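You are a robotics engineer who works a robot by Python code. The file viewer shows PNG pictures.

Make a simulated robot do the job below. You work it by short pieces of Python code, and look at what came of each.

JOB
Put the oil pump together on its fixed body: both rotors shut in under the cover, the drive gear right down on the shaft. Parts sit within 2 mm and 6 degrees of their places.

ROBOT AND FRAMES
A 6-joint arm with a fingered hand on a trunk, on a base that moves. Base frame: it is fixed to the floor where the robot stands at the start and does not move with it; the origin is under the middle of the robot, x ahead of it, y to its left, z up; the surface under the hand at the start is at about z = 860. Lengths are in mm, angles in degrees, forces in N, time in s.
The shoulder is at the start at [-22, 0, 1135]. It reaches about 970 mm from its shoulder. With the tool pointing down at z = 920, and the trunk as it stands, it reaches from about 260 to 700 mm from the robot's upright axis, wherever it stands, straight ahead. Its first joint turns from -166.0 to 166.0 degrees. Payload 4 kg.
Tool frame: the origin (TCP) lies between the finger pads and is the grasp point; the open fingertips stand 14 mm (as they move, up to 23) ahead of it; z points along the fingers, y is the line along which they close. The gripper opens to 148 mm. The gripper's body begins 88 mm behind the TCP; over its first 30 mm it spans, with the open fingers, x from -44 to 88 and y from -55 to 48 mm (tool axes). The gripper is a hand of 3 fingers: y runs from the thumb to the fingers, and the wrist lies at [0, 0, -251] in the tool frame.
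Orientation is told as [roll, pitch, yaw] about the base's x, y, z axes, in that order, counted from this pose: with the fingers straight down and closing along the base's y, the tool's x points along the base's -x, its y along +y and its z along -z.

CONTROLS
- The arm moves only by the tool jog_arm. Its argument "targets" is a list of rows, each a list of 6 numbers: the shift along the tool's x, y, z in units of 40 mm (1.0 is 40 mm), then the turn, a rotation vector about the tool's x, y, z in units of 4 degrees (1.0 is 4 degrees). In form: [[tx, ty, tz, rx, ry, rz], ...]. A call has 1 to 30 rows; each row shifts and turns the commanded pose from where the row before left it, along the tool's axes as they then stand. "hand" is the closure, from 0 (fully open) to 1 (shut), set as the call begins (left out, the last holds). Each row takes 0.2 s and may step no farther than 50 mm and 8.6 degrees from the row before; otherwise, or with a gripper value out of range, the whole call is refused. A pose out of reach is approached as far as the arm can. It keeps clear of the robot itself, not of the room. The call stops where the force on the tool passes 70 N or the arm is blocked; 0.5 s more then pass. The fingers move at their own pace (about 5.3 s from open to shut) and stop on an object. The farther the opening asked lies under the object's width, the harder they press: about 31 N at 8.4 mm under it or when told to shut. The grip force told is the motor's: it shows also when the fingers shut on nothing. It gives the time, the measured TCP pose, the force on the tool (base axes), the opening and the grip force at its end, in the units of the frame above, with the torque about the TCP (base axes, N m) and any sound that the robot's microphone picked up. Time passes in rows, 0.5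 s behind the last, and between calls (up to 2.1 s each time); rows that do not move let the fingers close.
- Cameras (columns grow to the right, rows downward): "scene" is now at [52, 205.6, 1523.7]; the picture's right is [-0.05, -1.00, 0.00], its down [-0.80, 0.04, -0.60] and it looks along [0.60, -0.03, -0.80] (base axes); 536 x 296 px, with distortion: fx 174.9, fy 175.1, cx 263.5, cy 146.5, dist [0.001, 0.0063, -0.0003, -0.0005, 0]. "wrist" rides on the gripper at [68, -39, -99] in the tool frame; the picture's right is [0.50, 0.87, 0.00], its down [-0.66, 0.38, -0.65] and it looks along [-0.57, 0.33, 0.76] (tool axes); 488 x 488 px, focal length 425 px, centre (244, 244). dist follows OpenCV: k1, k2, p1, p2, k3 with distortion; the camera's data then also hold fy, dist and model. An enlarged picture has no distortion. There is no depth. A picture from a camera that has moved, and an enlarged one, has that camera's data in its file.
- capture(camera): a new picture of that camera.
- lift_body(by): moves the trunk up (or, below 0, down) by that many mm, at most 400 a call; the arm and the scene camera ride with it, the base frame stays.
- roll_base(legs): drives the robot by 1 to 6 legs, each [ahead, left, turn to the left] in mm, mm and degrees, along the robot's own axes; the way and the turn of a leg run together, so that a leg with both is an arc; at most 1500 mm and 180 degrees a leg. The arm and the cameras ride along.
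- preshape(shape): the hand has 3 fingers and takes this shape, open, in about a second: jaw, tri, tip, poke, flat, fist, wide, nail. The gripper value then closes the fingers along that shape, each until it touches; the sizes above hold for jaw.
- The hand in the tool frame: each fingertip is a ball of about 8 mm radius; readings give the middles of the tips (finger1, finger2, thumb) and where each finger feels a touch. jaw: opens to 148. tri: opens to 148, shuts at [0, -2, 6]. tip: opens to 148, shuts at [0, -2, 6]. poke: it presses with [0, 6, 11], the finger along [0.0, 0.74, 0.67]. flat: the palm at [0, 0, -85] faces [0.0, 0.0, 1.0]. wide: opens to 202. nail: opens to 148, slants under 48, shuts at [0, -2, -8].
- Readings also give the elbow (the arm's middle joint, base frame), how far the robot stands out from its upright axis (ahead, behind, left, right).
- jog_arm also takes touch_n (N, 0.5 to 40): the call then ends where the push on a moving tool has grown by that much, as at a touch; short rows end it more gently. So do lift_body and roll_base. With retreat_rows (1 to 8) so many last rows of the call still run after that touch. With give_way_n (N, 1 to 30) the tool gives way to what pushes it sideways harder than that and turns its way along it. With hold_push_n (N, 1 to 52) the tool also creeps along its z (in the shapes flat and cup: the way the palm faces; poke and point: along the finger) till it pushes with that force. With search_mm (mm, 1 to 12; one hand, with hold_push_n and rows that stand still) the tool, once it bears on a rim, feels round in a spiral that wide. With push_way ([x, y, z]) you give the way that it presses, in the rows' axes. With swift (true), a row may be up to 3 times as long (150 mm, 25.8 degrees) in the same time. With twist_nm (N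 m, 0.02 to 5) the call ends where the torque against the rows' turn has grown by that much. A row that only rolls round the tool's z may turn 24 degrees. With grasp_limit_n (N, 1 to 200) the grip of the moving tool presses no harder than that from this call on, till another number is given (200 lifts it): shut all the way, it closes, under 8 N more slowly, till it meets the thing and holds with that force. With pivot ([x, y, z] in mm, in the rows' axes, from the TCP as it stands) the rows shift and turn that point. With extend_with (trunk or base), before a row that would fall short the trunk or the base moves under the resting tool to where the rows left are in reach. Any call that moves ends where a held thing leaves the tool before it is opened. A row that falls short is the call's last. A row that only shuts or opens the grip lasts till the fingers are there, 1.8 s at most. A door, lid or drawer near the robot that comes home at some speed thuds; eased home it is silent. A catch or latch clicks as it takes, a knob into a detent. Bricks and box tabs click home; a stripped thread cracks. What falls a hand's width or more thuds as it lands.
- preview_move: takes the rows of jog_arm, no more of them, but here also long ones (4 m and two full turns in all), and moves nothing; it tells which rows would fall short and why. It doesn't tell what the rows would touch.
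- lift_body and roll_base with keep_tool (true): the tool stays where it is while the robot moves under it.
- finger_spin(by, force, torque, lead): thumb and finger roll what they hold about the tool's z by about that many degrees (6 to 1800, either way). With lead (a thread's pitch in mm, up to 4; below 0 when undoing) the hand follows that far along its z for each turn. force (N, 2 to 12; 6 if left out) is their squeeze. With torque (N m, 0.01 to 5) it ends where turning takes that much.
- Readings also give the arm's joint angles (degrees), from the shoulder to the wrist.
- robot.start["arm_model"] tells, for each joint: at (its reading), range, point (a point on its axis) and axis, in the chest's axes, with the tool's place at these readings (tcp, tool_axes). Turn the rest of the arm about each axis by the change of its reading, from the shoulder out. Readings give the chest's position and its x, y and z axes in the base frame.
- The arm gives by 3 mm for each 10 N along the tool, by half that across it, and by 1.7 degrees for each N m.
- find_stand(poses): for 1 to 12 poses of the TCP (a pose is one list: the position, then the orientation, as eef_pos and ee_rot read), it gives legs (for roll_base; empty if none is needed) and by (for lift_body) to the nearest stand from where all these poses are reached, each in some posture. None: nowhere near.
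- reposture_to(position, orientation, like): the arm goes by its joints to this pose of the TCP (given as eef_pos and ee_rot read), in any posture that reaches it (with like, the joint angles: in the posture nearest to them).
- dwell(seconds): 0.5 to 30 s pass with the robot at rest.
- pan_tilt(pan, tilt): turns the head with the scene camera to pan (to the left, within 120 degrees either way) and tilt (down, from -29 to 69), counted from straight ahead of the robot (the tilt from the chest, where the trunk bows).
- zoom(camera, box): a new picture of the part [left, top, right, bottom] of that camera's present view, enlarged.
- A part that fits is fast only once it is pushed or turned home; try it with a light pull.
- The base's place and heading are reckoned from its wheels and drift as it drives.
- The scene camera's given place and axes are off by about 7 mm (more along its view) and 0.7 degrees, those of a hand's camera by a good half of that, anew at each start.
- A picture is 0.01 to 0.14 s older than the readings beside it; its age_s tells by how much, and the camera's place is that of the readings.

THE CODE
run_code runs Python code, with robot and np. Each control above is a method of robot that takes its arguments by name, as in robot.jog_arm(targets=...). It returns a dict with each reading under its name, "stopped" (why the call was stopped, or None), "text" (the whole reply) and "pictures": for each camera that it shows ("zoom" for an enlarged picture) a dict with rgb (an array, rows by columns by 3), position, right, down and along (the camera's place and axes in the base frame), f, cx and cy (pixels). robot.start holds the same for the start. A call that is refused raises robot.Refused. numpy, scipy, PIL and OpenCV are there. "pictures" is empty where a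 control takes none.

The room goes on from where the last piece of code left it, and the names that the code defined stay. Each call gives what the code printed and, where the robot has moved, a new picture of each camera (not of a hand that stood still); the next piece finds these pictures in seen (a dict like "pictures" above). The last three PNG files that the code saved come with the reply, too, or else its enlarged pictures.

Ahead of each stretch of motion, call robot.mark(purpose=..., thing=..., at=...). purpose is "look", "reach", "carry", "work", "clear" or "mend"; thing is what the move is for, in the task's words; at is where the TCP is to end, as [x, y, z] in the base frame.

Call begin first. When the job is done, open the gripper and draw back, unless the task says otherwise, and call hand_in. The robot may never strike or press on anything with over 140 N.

Request:
begin()

```text
The code runs in /workdir/runs/start0.
time: 0.0
eef_pos: [301.6, 170.4, 1134.1]
ee_rot: [0.0, 0.0, -0.1]
contact_force: [0.5, 0.9, -0.3]
torque: [-0.03, 0.0, -0.04]
grip_width: 147.9
finger_force: 0.1
shape: jaw
fingertips: [[71.0, 41.2, 6.4], [-71.2, 40.9, 6.5], [0.4, -82.1, 6.2]]
joint angles: [-30.5, -5.8, 0.0, 117.0, -4.0, 62.8, -57.8]
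elbow: [24.6, 0.3, 1504.5]
trunk travel left (down, up): [-284.0, 33.0]
robot x, y, heading: [2.9, 1.9, -0.1]
stands out: [383.0, 271.0, 338.0, 260.0]
chest position: [-50.4, -1.2, 1139.0]
chest axes: [[0.9925, 0.0, -0.1223], [0.0, 1.0, 0.0], [0.1223, 0.0, 0.9925]]
head pan, tilt: [-3.1, 52.8]
at 0 s; pictures: scene, wrist
```

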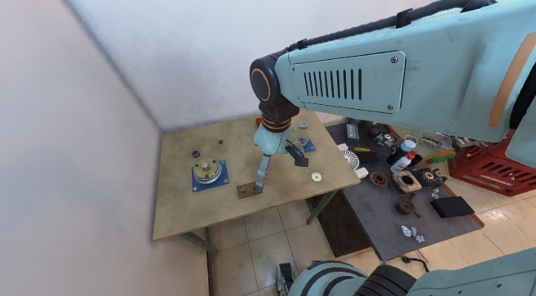

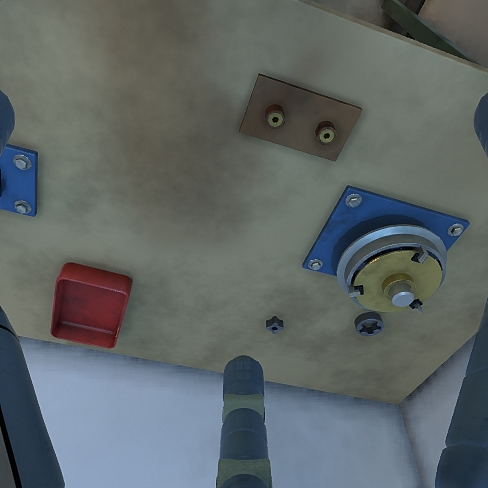

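```python
from PIL import Image
import cv2, json
print(robot.start.keys())
print(robot.start['arm_model'])
for k,p in robot.start['pictures'].items():
    print(k,{a:b for a,b in p.items() if a!='rgb'})
z1=robot.zoom(camera='scene',box=[140,100,370,250])
z2=robot.zoom(camera='scene',box=[180,130,250,200])
z3=robot.zoom(camera='scene',box=[275,115,345,190])
print(z1['text'])
print({a:b for a,b in z1['pictures']['zoom'].items() if a!='rgb'}, z1['pictures']['zoom']['rgb'].shape)
```

```text
dict_keys(['stopped', 'text', 'time', 'eef_pos', 'ee_rot', 'contact_force', 'torque', 'grip_width', 'finger_force', 'shape', 'fingertips', 'joint angles', 'elbow', 'trunk travel left (down, up)', 'robot x, y, heading', 'stands out', 'chest position', 'chest axes', 'head pan, tilt', 'pictures', 'arm_model'])
{'at': [-30.52, -5.83, 0.0, 117.04, -4.01, 62.78, -57.83], 'range': [[-164.0, 164.0], [-84.0, 118.0], [0.0, 0.0], [2.0, 147.0], [-164.0, 164.0], [-115.0, 115.0], [-172.0, 172.0]], 'point': [[30.0, 0.0, -167.5], [30.0, 0.0, 0.0], [20.2, -5.8, 111.7], [29.8, -0.1, 376.3], [130.5, 59.2, 371.8], [319.2, 170.5, 286.7], [327.8, 170.5, 217.3]], 'axis': [[0.0, 0.0, -1.0], [-0.5078, 0.8615, 0.0], [0.0, 0.0, 0.0], [-0.5078, 0.8615, 0.0], [0.8031, 0.4734, -0.3618], [-0.5284, 0.8465, -0.0652], [0.1225, 0.0, -0.9925]], 'slides': [False, False, False, False, False, False, False], 'tcp': [349.9, 170.5, 38.0], 'tool_axes': [[-0.9925, 0.0001, -0.1225], [0.0001, 1.0, 0.0001], [0.1225, 0.0, -0.9925]]}
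scene {'position': array([  52. ,  205.6, 1523.7]), 'right': array([-0.0535, -0.9986,  0.    ]), 'down': array([-0.7952,  0.0426, -0.6049]), 'along': array([ 0.604 , -0.0324, -0.7963]), 'f': 174.9, 'cx': 263.5, 'cy': 146.5, 'fy': 175.1, 'dist': array([ 0.001 ,  0.0063, -0.0003, -0.0005,  0.    ]), 'model': 'radial', 'age_s': 0.021}
wrist {'position': array([ 232.2,  130.9, 1231.5]), 'right': array([-4.994e-01,  8.664e-01,  6.000e-04]), 'down': array([0.6546, 0.3769, 0.6553]), 'along': array([ 0.5675,  0.3277, -0.7553]), 'f': 424.9, 'cx': 244.0, 'cy': 244.0, 'age_s': 0.038}
1.96 times; it has an f, cx and cy of its own
{'position': array([  52. ,  205.6, 1523.7]), 'right': array([-0.0535, -0.9986,  0.    ]), 'down': array([-0.7952,  0.0426, -0.6049]), 'along': array([ 0.604 , -0.0324, -0.7963]), 'f': 342.7, 'cx': 284.2, 'cy': 90.9, 'age_s': 0.021} (294, 536, 3)
at 0 s; pictures: 002_zoom.png, 003_zoom.png, 004_zoom.png
```

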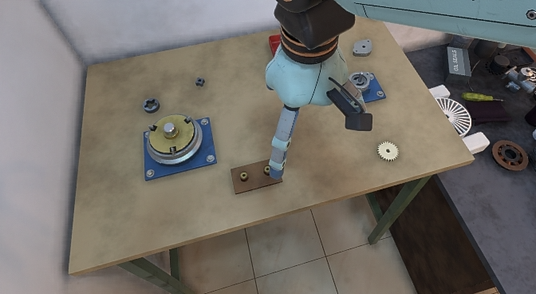

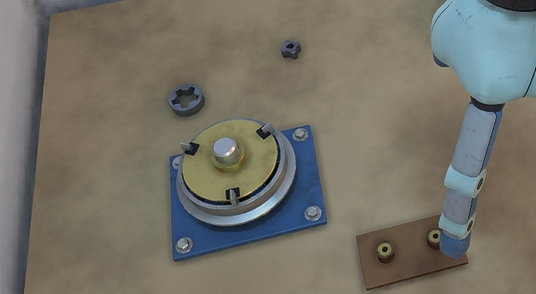

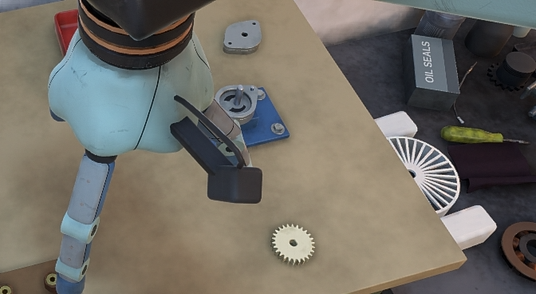

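```python
def Z(cam,box):
    return robot.zoom(camera=cam,box=box)['pictures']['zoom']
def save(p,name,s=1):
    im=Image.fromarray(p['rgb'] if isinstance(p,dict) else p)
    if s!=1: im=im.resize((int(im.width*s),int(im.height*s)),Image.BICUBIC)
    im.save(name)
zb=Z('scene',[288,132,324,156]); save(zb,'a.png',2)
zc=Z('scene',[288,114,324,138]); save(zc,'b.png',2)
zg=Z('scene',[298,165,334,189]); save(zg,'c.png',2)
for z in (zb,zc,zg): print({a:b for a,b in z.items() if a!='rgb'}, z['rgb'].shape)
```

```text
{'position': array([  52. ,  205.6, 1523.7]), 'right': array([-0.0535, -0.9986,  0.    ]), 'down': array([-0.7952,  0.0426, -0.6049]), 'along': array([ 0.604 , -0.0324, -0.7963]), 'f': 2135.4, 'cx': -251.5, 'cy': 177.0, 'age_s': 0.021} (294, 536, 3)
{'position': array([  52. ,  205.6, 1523.7]), 'right': array([-0.0535, -0.9986,  0.    ]), 'down': array([-0.7952,  0.0426, -0.6049]), 'along': array([ 0.604 , -0.0324, -0.7963]), 'f': 2142.6, 'cx': -253.3, 'cy': 397.3, 'age_s': 0.021} (294, 536, 3)
{'position': array([  52. ,  205.6, 1523.7]), 'right': array([-0.0535, -0.9986,  0.    ]), 'down': array([-0.7952,  0.0426, -0.6049]), 'along': array([ 0.604 , -0.0324, -0.7963]), 'f': 2142.6, 'cx': -375.1, 'cy': -226.7, 'age_s': 0.021} (294, 536, 3)
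at 0 s; pictures: a.png, b.png, c.png
```

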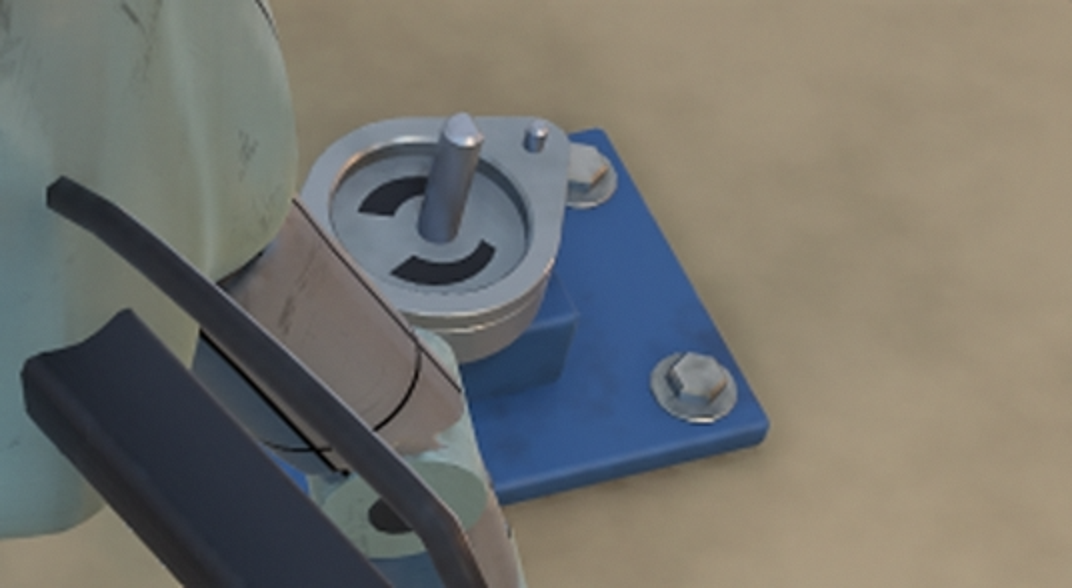

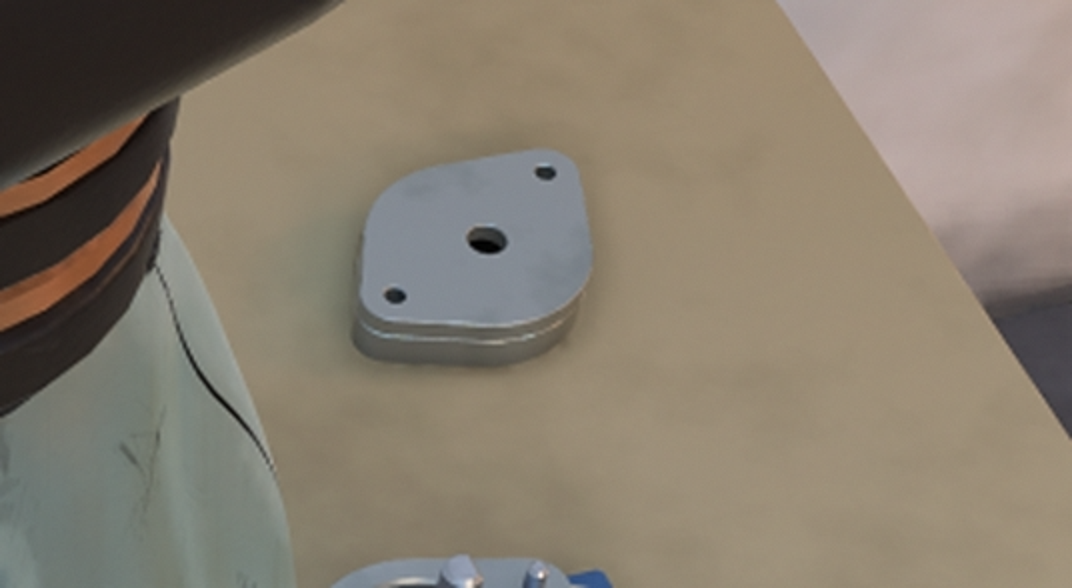

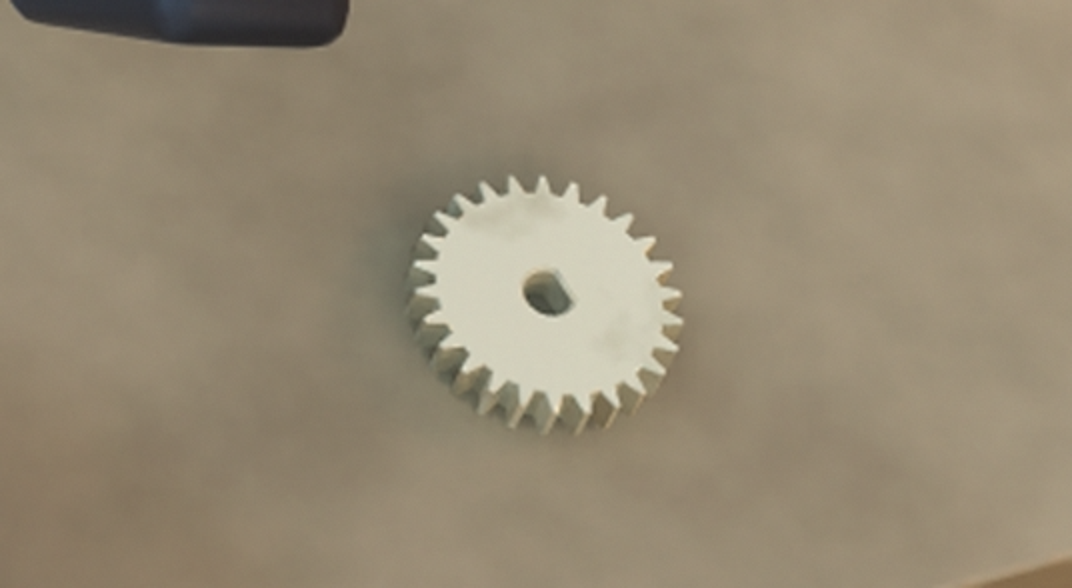

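```python
wo=Z('wrist',[329,284,409,364]); save(wo,'a.png',2)
wi=Z('wrist',[235,284,315,364]); save(wi,'b.png',2)
wn=Z('wrist',[235,55,365,185]); save(wn,'c.png',2)
for z in (wo,wi,wn): print({a:b for a,b in z.items() if a!='rgb'}, z['rgb'].shape)
```

```text
{'position': array([ 232.2,  130.9, 1231.5]), 'right': array([-4.994e-01,  8.664e-01,  6.000e-04]), 'down': array([0.6546, 0.3769, 0.6553]), 'along': array([ 0.5675,  0.3277, -0.7553]), 'f': 2591.8, 'cx': -518.5, 'cy': -244.0, 'age_s': 0.038} (488, 488, 3)
{'position': array([ 232.2,  130.9, 1231.5]), 'right': array([-4.994e-01,  8.664e-01,  6.000e-04]), 'down': array([0.6546, 0.3769, 0.6553]), 'along': array([ 0.5675,  0.3277, -0.7553]), 'f': 2591.8, 'cx': 54.9, 'cy': -244.0, 'age_s': 0.038} (488, 488, 3)
{'position': array([ 232.2,  130.9, 1231.5]), 'right': array([-4.994e-01,  8.664e-01,  6.000e-04]), 'down': array([0.6546, 0.3769, 0.6553]), 'along': array([ 0.5675,  0.3277, -0.7553]), 'f': 1594.9, 'cx': 33.8, 'cy': 709.5, 'age_s': 0.038} (488, 488, 3)
at 0 s; pictures: a.png, b.png, c.png
```

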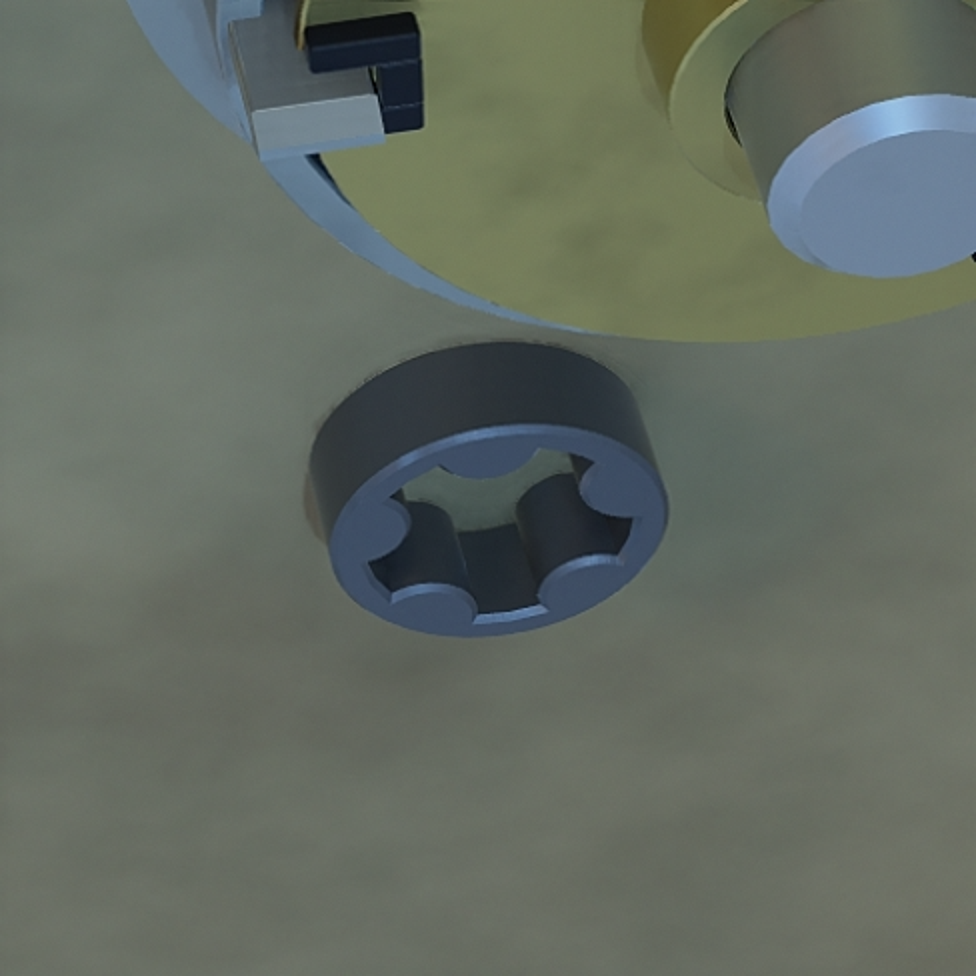

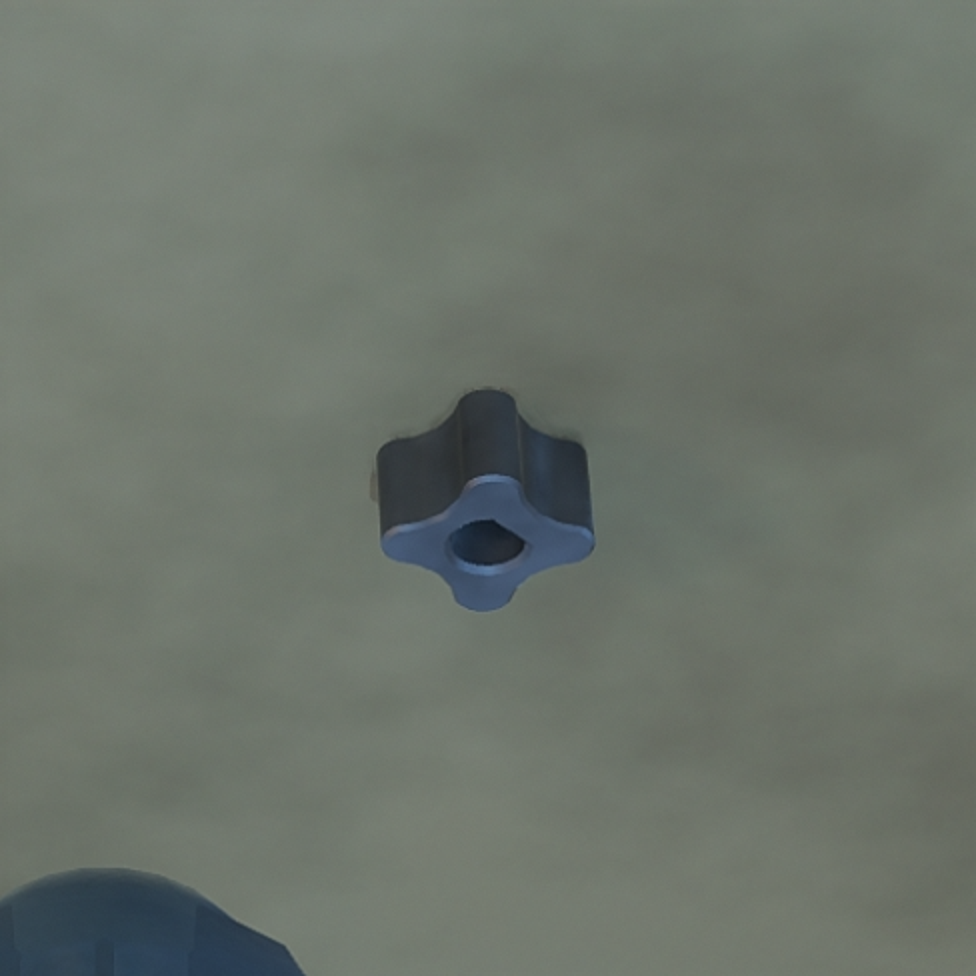

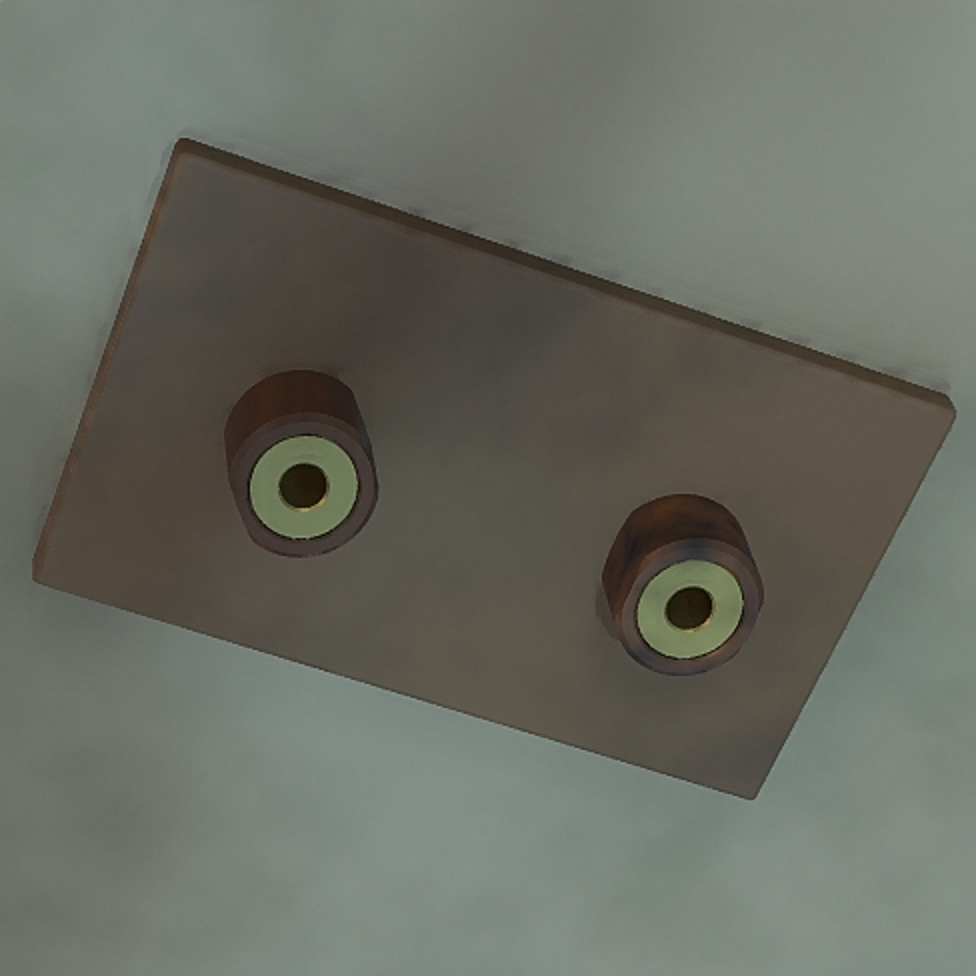

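```python
from scipy.spatial.transform import Rotation as Rot
from scipy.optimize import least_squares
from PIL import ImageDraw
def ray(p,u,v):
    d=p['along']+p['right']*(u-p['cx'])/p['f']+p['down']*(v-p['cy'])/p.get('fy',p['f'])
    return np.array(p['position'],float), d/np.linalg.norm(d)
def onz(p,u,v,z):
    o,d=ray(p,u,v); return o+d*(z-o[2])/d[2]
def proj(p,X):
    X=np.asarray(X,float)-p['position']
    zz=X@p['along']
    return np.stack([p['cx']+p['f']*(X@p['right'])/zz, p['cy']+p.get('fy',p['f'])*(X@p['down'])/zz],-1)
def tri(rays):
    A=np.zeros((3,3));b=np.zeros(3)
    for o,d in rays:
        M=np.eye(3)-np.outer(d,d);A+=M;b+=M@o
    X=np.linalg.solve(A,b)
    return X,[float(np.linalg.norm(np.cross(X-o,d))) for o,d in rays]
def ortho(p,c,z,half=40,s=10,grid=10):
    # picture up = +x, left = +y
    n=int(2*half*s)
    jj,ii=np.meshgrid(np.arange(n)+.5,np.arange(n)+.5)
    X=np.stack([c[0]+half-ii/s,c[1]+half-jj/s,np.full_like(ii,z)],-1)
    uv=proj(p,X).astype(np.float32)-0.5
    im=cv2.remap(p['rgb'],uv[...,0],uv[...,1],cv2.INTER_CUBIC)
    if grid:
        for k in np.arange(-half,half+1,grid):
            for l in np.arange(-half,half+1,grid):
                cv2.circle(im,(int((half+k)*s),int((half+l)*s)),2 if (k or l) else 4,(255,0,0),-1)
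    return im
so=Z('scene',[178,142,214,166]); save(so,'a.png',2)
si=Z('scene',[203,130,239,154]); save(si,'b.png',2)
sn=Z('scene',[228,176,270,204]); save(sn,'c.png',2)
```

```text
at 0 s; pictures: a.png, b.png, c.png
```

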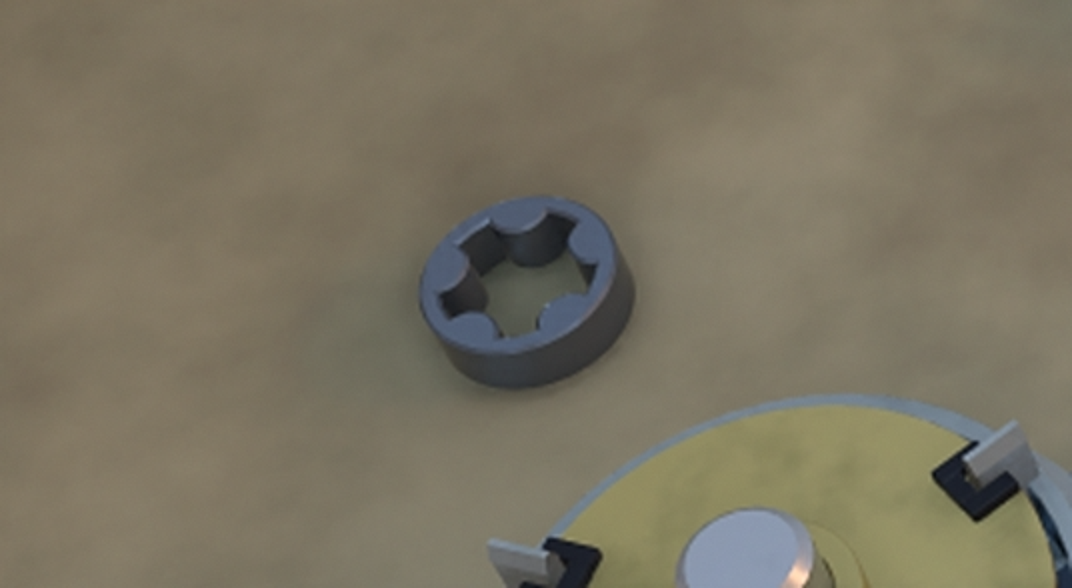

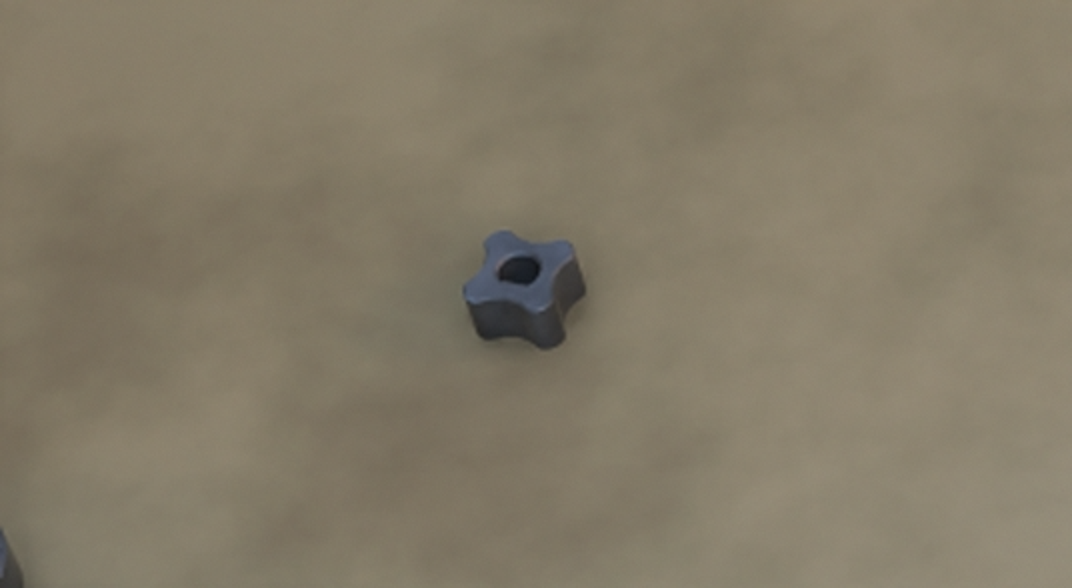

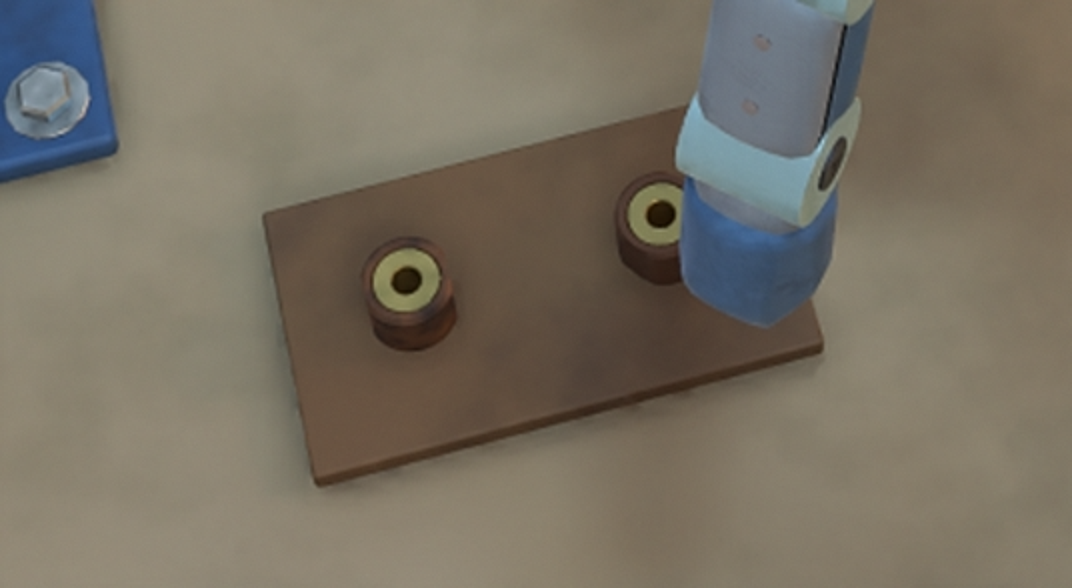

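```python
print('outer',tri([ray(so,518/2,274/2),ray(wo,499/2,531/2)]))
print('inner',tri([ray(si,519/2,270/2),ray(wi,487/2,544/2)]))
print('n1',tri([ray(sn,406/2,280/2),ray(wn,690/2,608/2)]))
print('n2',tri([ray(sn,660/2,214/2),ray(wn,303/2,487/2)]))
print('corner',tri([ray(sn,264/2,214/2),ray(wn,755/2,799/2)]))
print('corner',tri([ray(sn,316/2,480/2),ray(wn,955/2,412/2)]))
for z in (860,875,890):
    print(z,onz(so,259,137,z),onz(wo,249.5,265.5,z),onz(si,259.5,135,z),onz(wi,243.5,272,z))
print('gear',onz(zg,274,146,872),'cover',onz(zc,243.5,120,880),'body',onz(zb,215,108,910),onz(zb,383,212,868))
print(robot.start['text'])
```

```text
outer (array([515.1618267 , 479.7117763 , 897.37718993]), [7.397909522993085, 7.39790952299312])
inner (array([568.77642286, 373.27662627, 906.25831967]), [5.885126831652753, 5.885126831652826])
n1 (array([333.72890726, 271.2810454 , 900.84989366]), [7.376918375524182, 7.376918375524219])
n2 (array([342.48175631, 225.26458521, 903.69481829]), [7.196927812124097, 7.19692781212405])
corner (array([353.17822893, 298.43006016, 889.9669366 ]), [7.457230103985613, 7.45723010398543])
corner (array([305.06534346, 289.5289106 , 882.61155508]), [8.148809001254573, 8.148809001254673])
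860 [533.34628945 495.8995621  860.        ] [557.3727905  521.51184123 860.        ] [599.92247638 387.31127381 860.        ] [625.51611311 407.85310974 860.        ]
875 [522.46758771 489.33862579 875.        ] [544.24333732 505.74016527 875.        ] [587.5391147  383.20449499 875.        ] [609.63524717 396.6706154  875.        ]
890 [511.58888598 482.77768948 890.        ] [531.11388414 489.96848931 890.        ] [575.15575302 379.09771616 890.        ] [593.75438123 385.48812106 890.        ]
gear [376.91651398 -31.15744963 872.        ] cover [674.63137575 -35.96850607 880.        ] body [540.27678039   6.55376653 910.        ] [519.7082704  -61.50615987 868.        ]
time: 0.0
eef_pos: [301.6, 170.4, 1134.1]
ee_rot: [0.0, 0.0, -0.1]
contact_force: [0.5, 0.9, -0.3]
torque: [-0.03, 0.0, -0.04]
grip_width: 147.9
finger_force: 0.1
shape: jaw
fingertips: [[71.0, 41.2, 6.4], [-71.2, 40.9, 6.5], [0.4, -82.1, 6.2]]
joint angles: [-30.5, -5.8, 0.0, 117.0, -4.0, 62.8, -57.8]
elbow: [24.6, 0.3, 1504.5]
trunk travel left (down, up): [-284.0, 33.0]
robot x, y, heading: [2.9, 1.9, -0.1]
stands out: [383.0, 271.0, 338.0, 260.0]
chest position: [-50.4, -1.2, 1139.0]
chest axes: [[0.9925, 0.0, -0.1223], [0.0, 1.0, 0.0], [0.1223, 0.0, 0.9925]]
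head pan, tilt: [-3.1, 52.8]
at 0 s; pictures: none, as the robot has not moved
```

```python
zs=Z('scene',[295,134,311,146]); save(zs,'a.png',2)
ims=[ortho(zb,onz(zb,215,108,905),905,40,6),ortho(zc,onz(zc,243.5,120,880),880,40,6),ortho(zg,onz(zg,274,146,875),875,40,6)]
save(np.hstack(ims),'b.png')
ims=[ortho(wo,onz(wo,249.5,265.5,878),878,25,12),ortho(wi,onz(wi,243.5,272,878),878,25,12)]
save(np.hstack(ims),'c.png')
poses=[[540,500,875,0,0,0],[540,500,1000,0,0,0],[600,390,875,0,0,0],[675,-36,875,0,0,0],[675,-36,980,0,0,0],[377,-31,875,0,0,0],[535,10,910,0,0,0],[535,10,1020,0,0,0]]
print(robot.find_stand(poses=poses)['text'])
sc0=robot.start['pictures']['scene']; wr0=robot.start['pictures']['wrist']
for uv in [(152,240),(360,181),(163,133),(314,110)]: print(onz(sc0,*uv,860))
```

```text
legs: [[150.0, 150.0, 0.0]]
by: 0.0
[178.58765414 577.36182788 860.        ]
[ 354.89565408 -211.24290517  860.        ]
[668.23551943 682.01903591 860.        ]
[ 798.99007371 -120.81197709  860.        ]
at 0 s; pictures: scene, wrist, a.png, b.png, c.png
```

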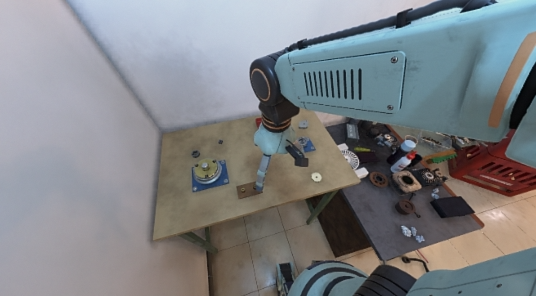

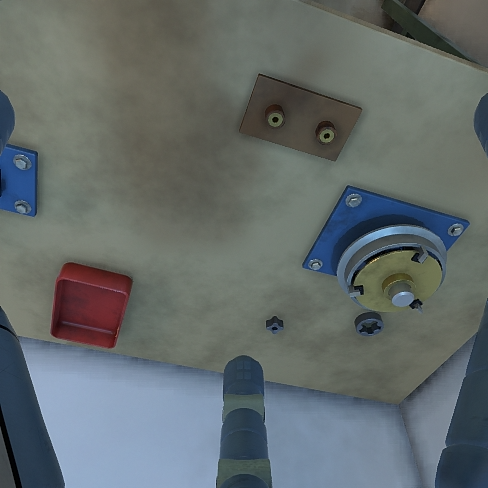

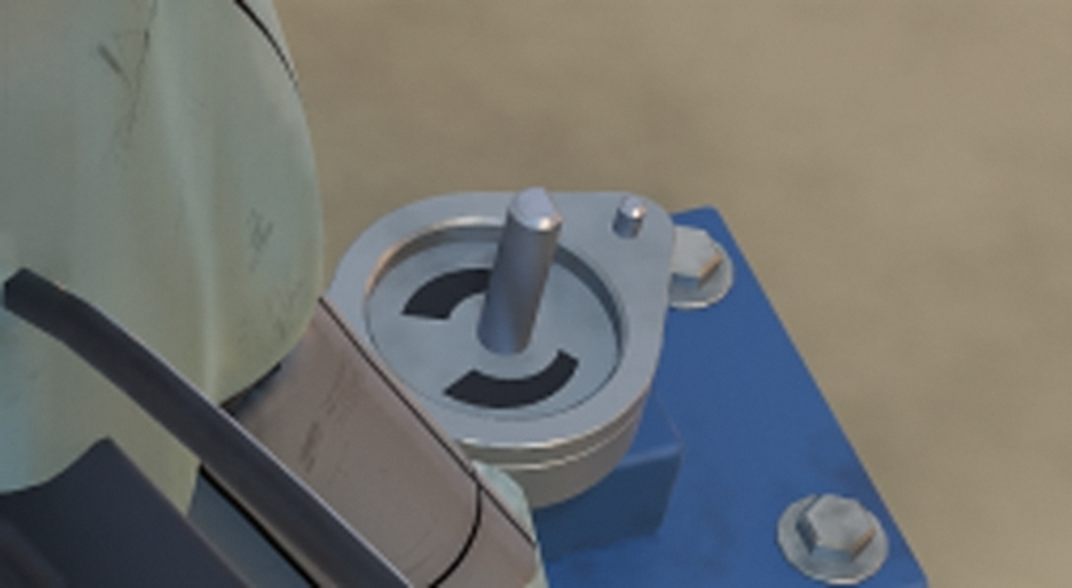

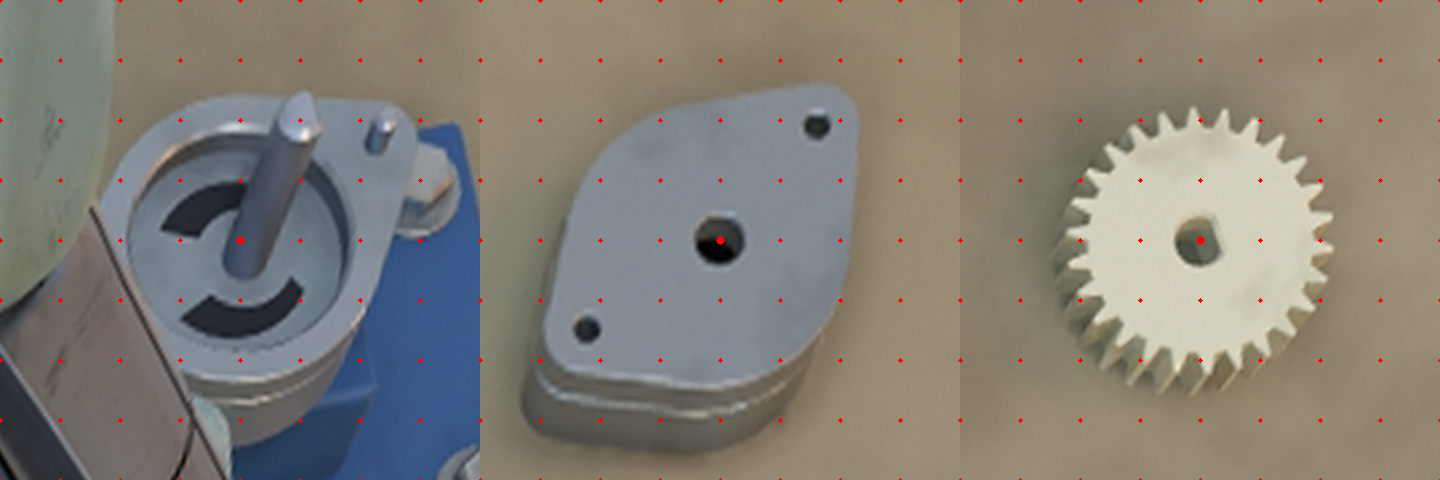

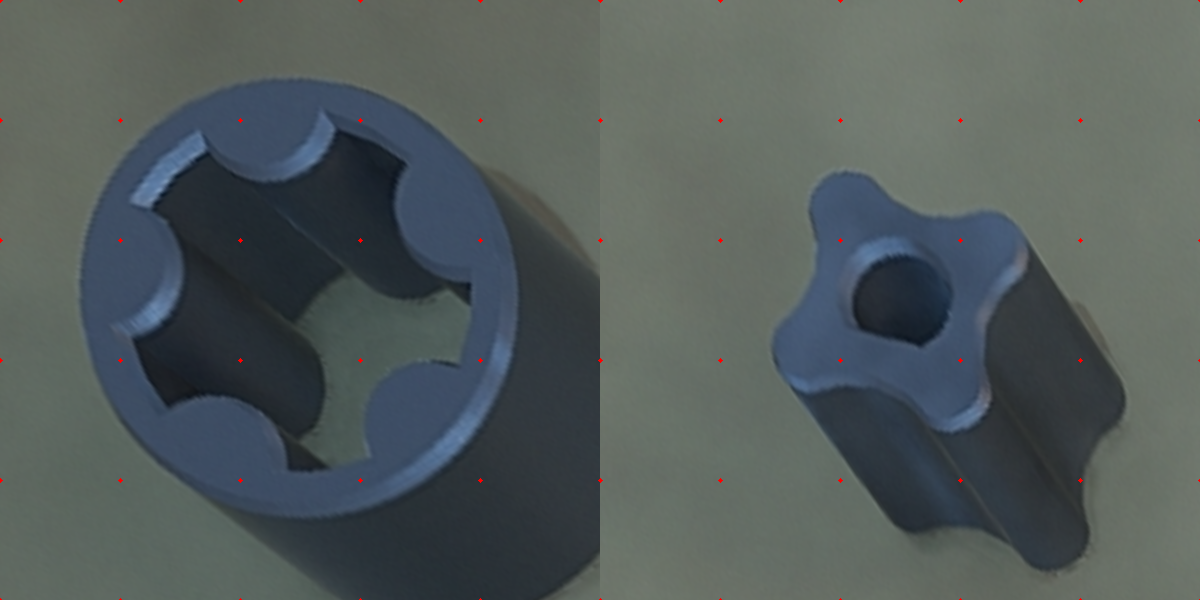

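```python
zf=Z('scene',[150,170,400,296]); save(zf,'a.png',2)
for uv,z in [((210,250),0),((308,222),0),((280,264),150),((280,264),300),((209,295),0),((325,261),900),((325,261),1000),((325,261),700)]: print(uv,onz(sc0,*uv,z))
```

```text
(210, 250) [250.51552161 599.43797491   0.        ]
(308, 222) [ 408.75522093 -180.83968643    0.        ]
(280, 264) [126.65757551  93.5971878  150.        ]
(280, 264) [118.50540522 105.82723936 300.        ]
(209, 295) [-10.52530024 572.06192601   0.        ]
(325, 261) [ 86.11779649  19.47111651 900.        ]
(325, 261) [  80.64757098   49.31381067 1000.        ]
(325, 261) [ 97.0582475  -40.21427181 700.        ]
at 0 s; pictures: a.png
```

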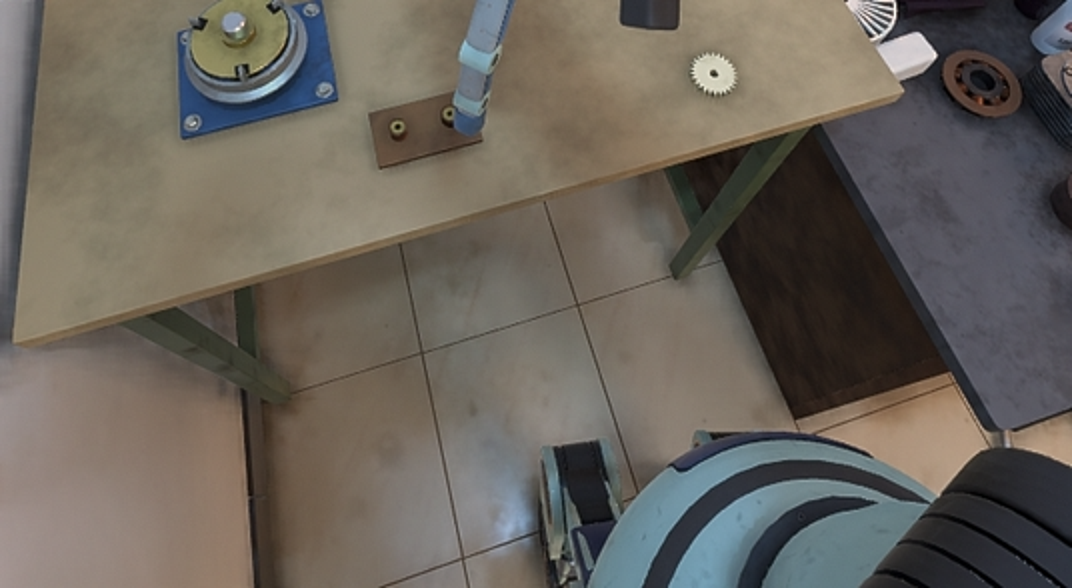

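```python
robot.mark(purpose='reach',thing='inner rotor',at=[387,225,1134])
r=robot.roll_base(legs=[[85,55,0]])
print(r['text'])
poses=[[545,505,872,0,0,0],[545,505,1000,0,0,0],[610,397,872,0,0,0],[685,-36,872,0,0,0],[685,-36,980,0,0,0],[377,-31,872,0,0,0],[535,10,910,0,0,0],[535,10,1020,0,0,0]]
print(robot.find_stand(poses=poses)['text'])
```

```text
time: 1.5
eef_pos: [385.1, 227.1, 1134.7]
ee_rot: [0.0, 0.0, -0.1]
contact_force: [0.7, -0.3, -0.4]
torque: [0.01, -0.01, 0.01]
grip_width: 147.9
finger_force: 0.1
shape: jaw
fingertips: [[71.0, 41.2, 6.4], [-71.2, 40.9, 6.5], [0.4, -82.1, 6.2]]
joint angles: [-30.5, -5.8, 0.0, 117.0, -4.0, 62.8, -57.8]
elbow: [110.1, 54.5, 1506.5]
trunk travel left (down, up): [-284.0, 33.0]
robot x, y, heading: [84.2, 52.1, 0.2]
stands out: [384.0, 271.0, 339.0, 260.0]
chest position: [35.1, 55.4, 1138.4]
chest axes: [[0.9924, 0.0004, -0.1229], [-0.0004, 1.0, -0.0004], [0.1229, 0.0005, 0.9924]]
head pan, tilt: [-3.1, 52.8]
legs: [[75.0, 75.0, 0.0]]
by: 0.0
at 2 s; pictures: scene, wrist
```

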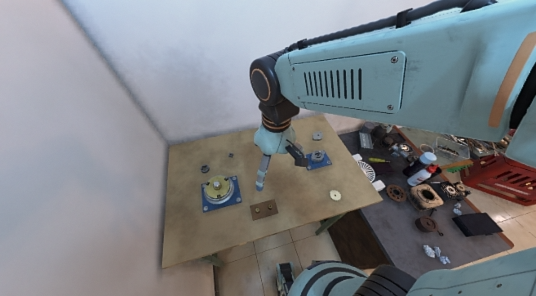

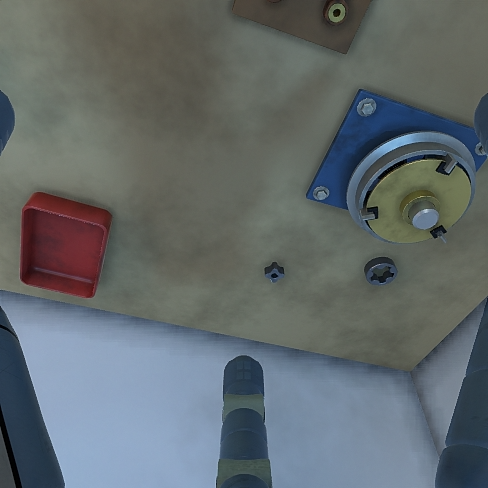

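```python
R0=np.diag([-1.,1,-1])
def Rof(rpy): return Rot.from_euler('xyz',rpy,degrees=True).as_matrix()@R0
def rpyof(R): return Rot.from_matrix(R@R0).as_euler('xyz',degrees=True)
last=r
def cur(): return np.array(last['eef_pos'],float),Rof(last['ee_rot'])
def row(p0,Ra,p1,Rb):
    return list(Ra.T@(np.array(p1)-p0)/40)+list(Rot.from_matrix(Ra.T@Rb).as_rotvec(degrees=True)/4)
p0,Ra=cur()
for P in poses:
    t=robot.preview_move(targets=[row(p0,Ra,P[:3],Rof(P[3:]))])['text']
    print(P,t)
zb1=Z('scene',[294,145,342,172]); save(zb1,'a.png',2)
save(ortho(zb1,onz(zb1,268,130,905),905,40,12),'b.png')
```

```text
[545, 505, 872, 0, 0, 0] every row is in reach
fingertips at the last pose, as now bent (base frame): [[474.0, 545.0, 865.0], [616.0, 545.0, 865.0], [545.0, 422.0, 865.0]]
[545, 505, 1000, 0, 0, 0] every row is in reach
fingertips at the last pose, as now bent (base frame): [[474.0, 545.0, 993.0], [616.0, 545.0, 993.0], [545.0, 422.0, 993.0]]
[610, 397, 872, 0, 0, 0] every row is in reach
fingertips at the last pose, as now bent (base frame): [[539.0, 437.0, 865.0], [681.0, 437.0, 865.0], [610.0, 314.0, 865.0]]
[685, -36, 872, 0, 0, 0] every row is in reach
fingertips at the last pose, as now bent (base frame): [[615.0, 4.0, 865.0], [757.0, 4.0, 865.0], [686.0, -119.0, 865.0]]
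[685, -36, 980, 0, 0, 0] every row is in reach
fingertips at the last pose, as now bent (base frame): [[615.0, 4.0, 973.0], [757.0, 4.0, 973.0], [686.0, -119.0, 973.0]]
[377, -31, 872, 0, 0, 0] every row is in reach
fingertips at the last pose, as now bent (base frame): [[307.0, 9.0, 865.0], [449.0, 9.0, 865.0], [378.0, -114.0, 865.0]]
[535, 10, 910, 0, 0, 0] every row is in reach
fingertips at the last pose, as now bent (base frame): [[465.0, 50.0, 903.0], [607.0, 50.0, 903.0], [536.0, -73.0, 903.0]]
[535, 10, 1020, 0, 0, 0] every row is in reach
fingertips at the last pose, as now bent (base frame): [[465.0, 50.0, 1013.0], [607.0, 50.0, 1013.0], [536.0, -73.0, 1013.0]]
at 2 s; pictures: scene, wrist, a.png, b.png
```

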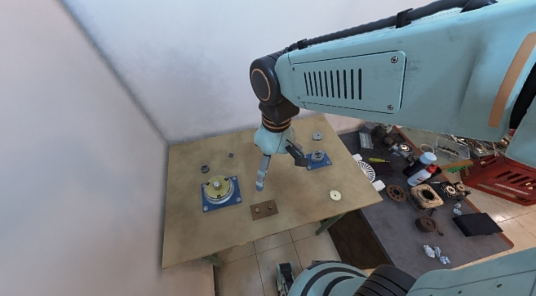

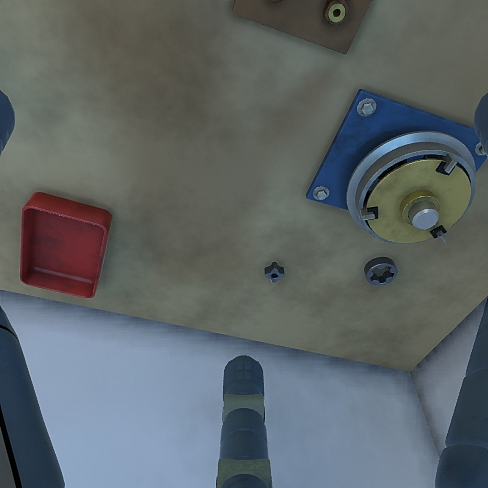

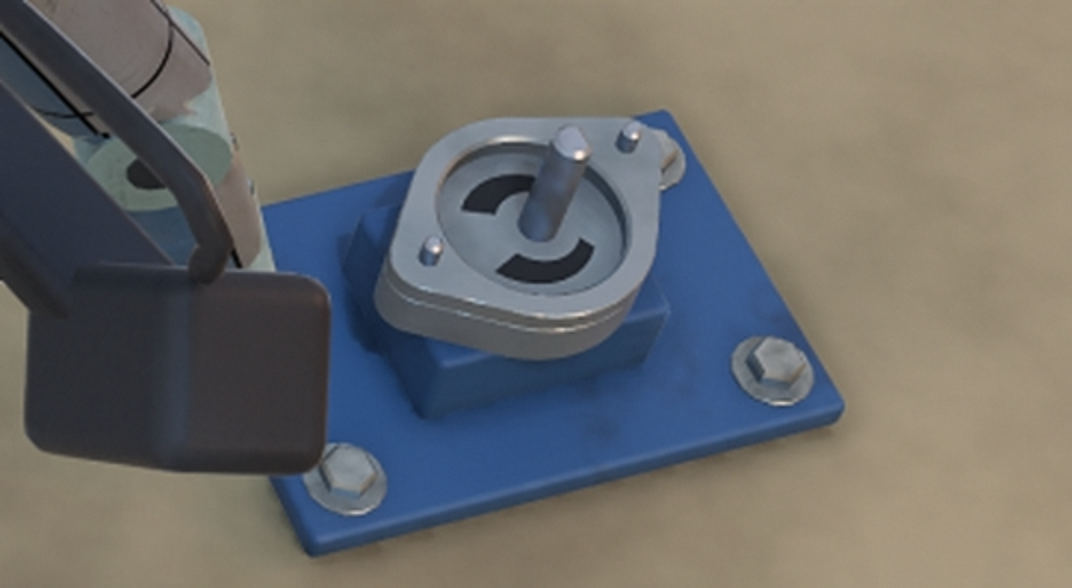

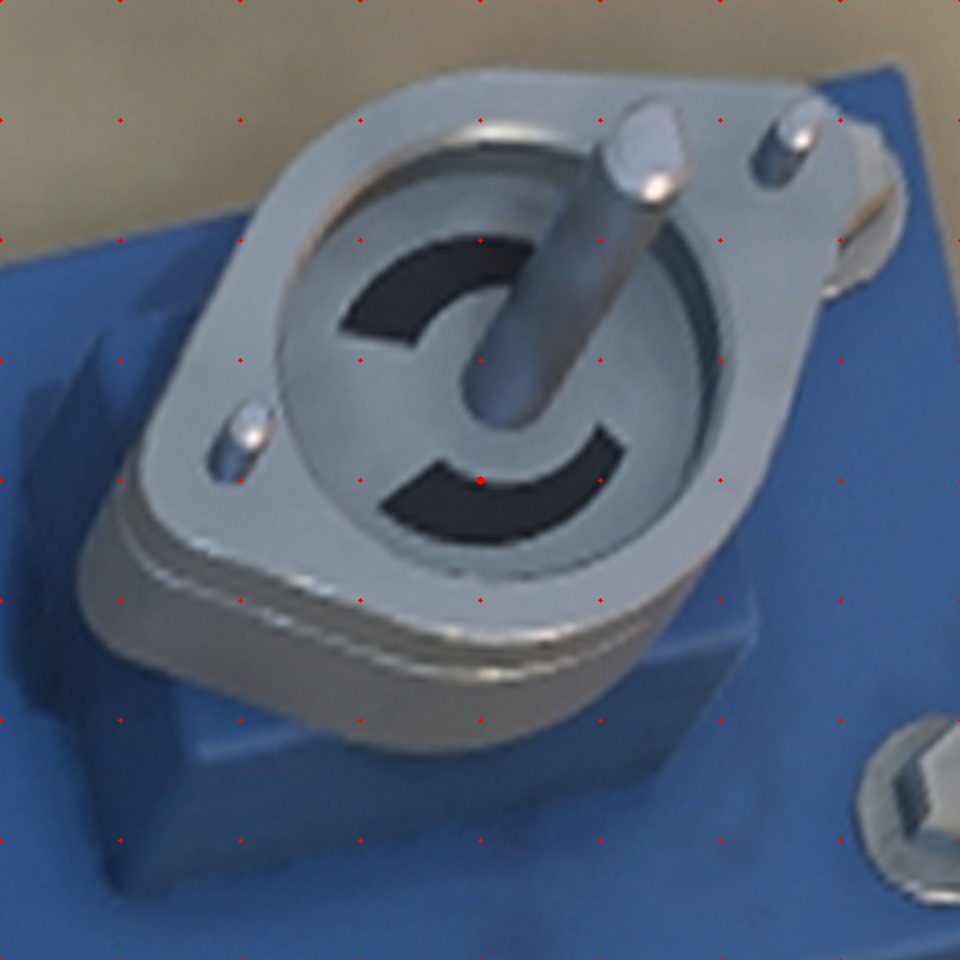

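```python
def meta(p): return {a:b for a,b in p.items() if a!='rgb'}
print(meta(r['pictures']['wrist']) if r['pictures'] else None); print(meta(seen['wrist'])); print(meta(seen['scene']))
c=robot.capture(camera='wrist'); print(c.keys(), meta(c['pictures']['wrist']))
import time
def mosaic(n=4):
    w=488//n; tiles=[];
    for i in range(n):
        tiles.append([Z('wrist',[j*w,i*w,(j+1)*w,(i+1)*w]) for j in range(n)])
    p=dict(tiles[0][0]); p['rgb']=np.vstack([np.hstack([t['rgb'] for t in rw]) for rw in tiles])
    p['eef']=(np.array(last['eef_pos']),np.array(last['ee_rot'])); p['q']=last['joint angles']
    return p
t=time.time(); M={}; M['a']=mosaic(); print(time.time()-t, meta(M['a']))
save(M['a'],'a.png',0.6)
p0,Ra=cur(); print(Ra.T@(M['a']['position']-p0))
```

```text
None
{'position': array([ 317.3,  186.6, 1232.5]), 'right': array([-0.4999,  0.8661,  0.0013]), 'down': array([0.6557, 0.3775, 0.6539]), 'along': array([ 0.5658,  0.3277, -0.7566]), 'f': 424.9, 'cx': 244.0, 'cy': 244.0, 'age_s': 0.042}
{'position': array([ 137.8,  261.5, 1523.6]), 'right': array([-5.300e-02, -9.986e-01,  5.000e-04]), 'down': array([-0.7957,  0.0419, -0.6043]), 'along': array([ 0.6034, -0.0324, -0.7968]), 'f': 174.9, 'cx': 263.5, 'cy': 146.5, 'fy': 175.1, 'dist': array([ 0.001 ,  0.0063, -0.0003, -0.0005,  0.    ]), 'model': 'radial', 'age_s': 0.025}
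dict_keys(['stopped', 'text', 'taken', 'pictures']) {'position': array([ 317.3,  186.6, 1232.5]), 'right': array([-0.4999,  0.8661,  0.0013]), 'down': array([0.6557, 0.3775, 0.6539]), 'along': array([ 0.5658,  0.3277, -0.7566]), 'f': 424.9, 'cx': 244.0, 'cy': 244.0, 'age_s': 0.042}
4.397789239883423 {'position': array([ 317.3,  186.6, 1232.5]), 'right': array([-0.4999,  0.8661,  0.0013]), 'down': array([0.6557, 0.3775, 0.6539]), 'along': array([ 0.5658,  0.3277, -0.7566]), 'f': 1699.5, 'cx': 976.0, 'cy': 976.0, 'age_s': 0.042, 'eef': (array([ 385.1,  227.1, 1134.7]), array([ 0. ,  0. , -0.1])), 'q': [-30.5, -5.8, 0.0, 117.0, -4.0, 62.8, -57.8]}
[ 67.72921094 -40.61827158 -97.8       ]
at 2 s; pictures: a.png
```

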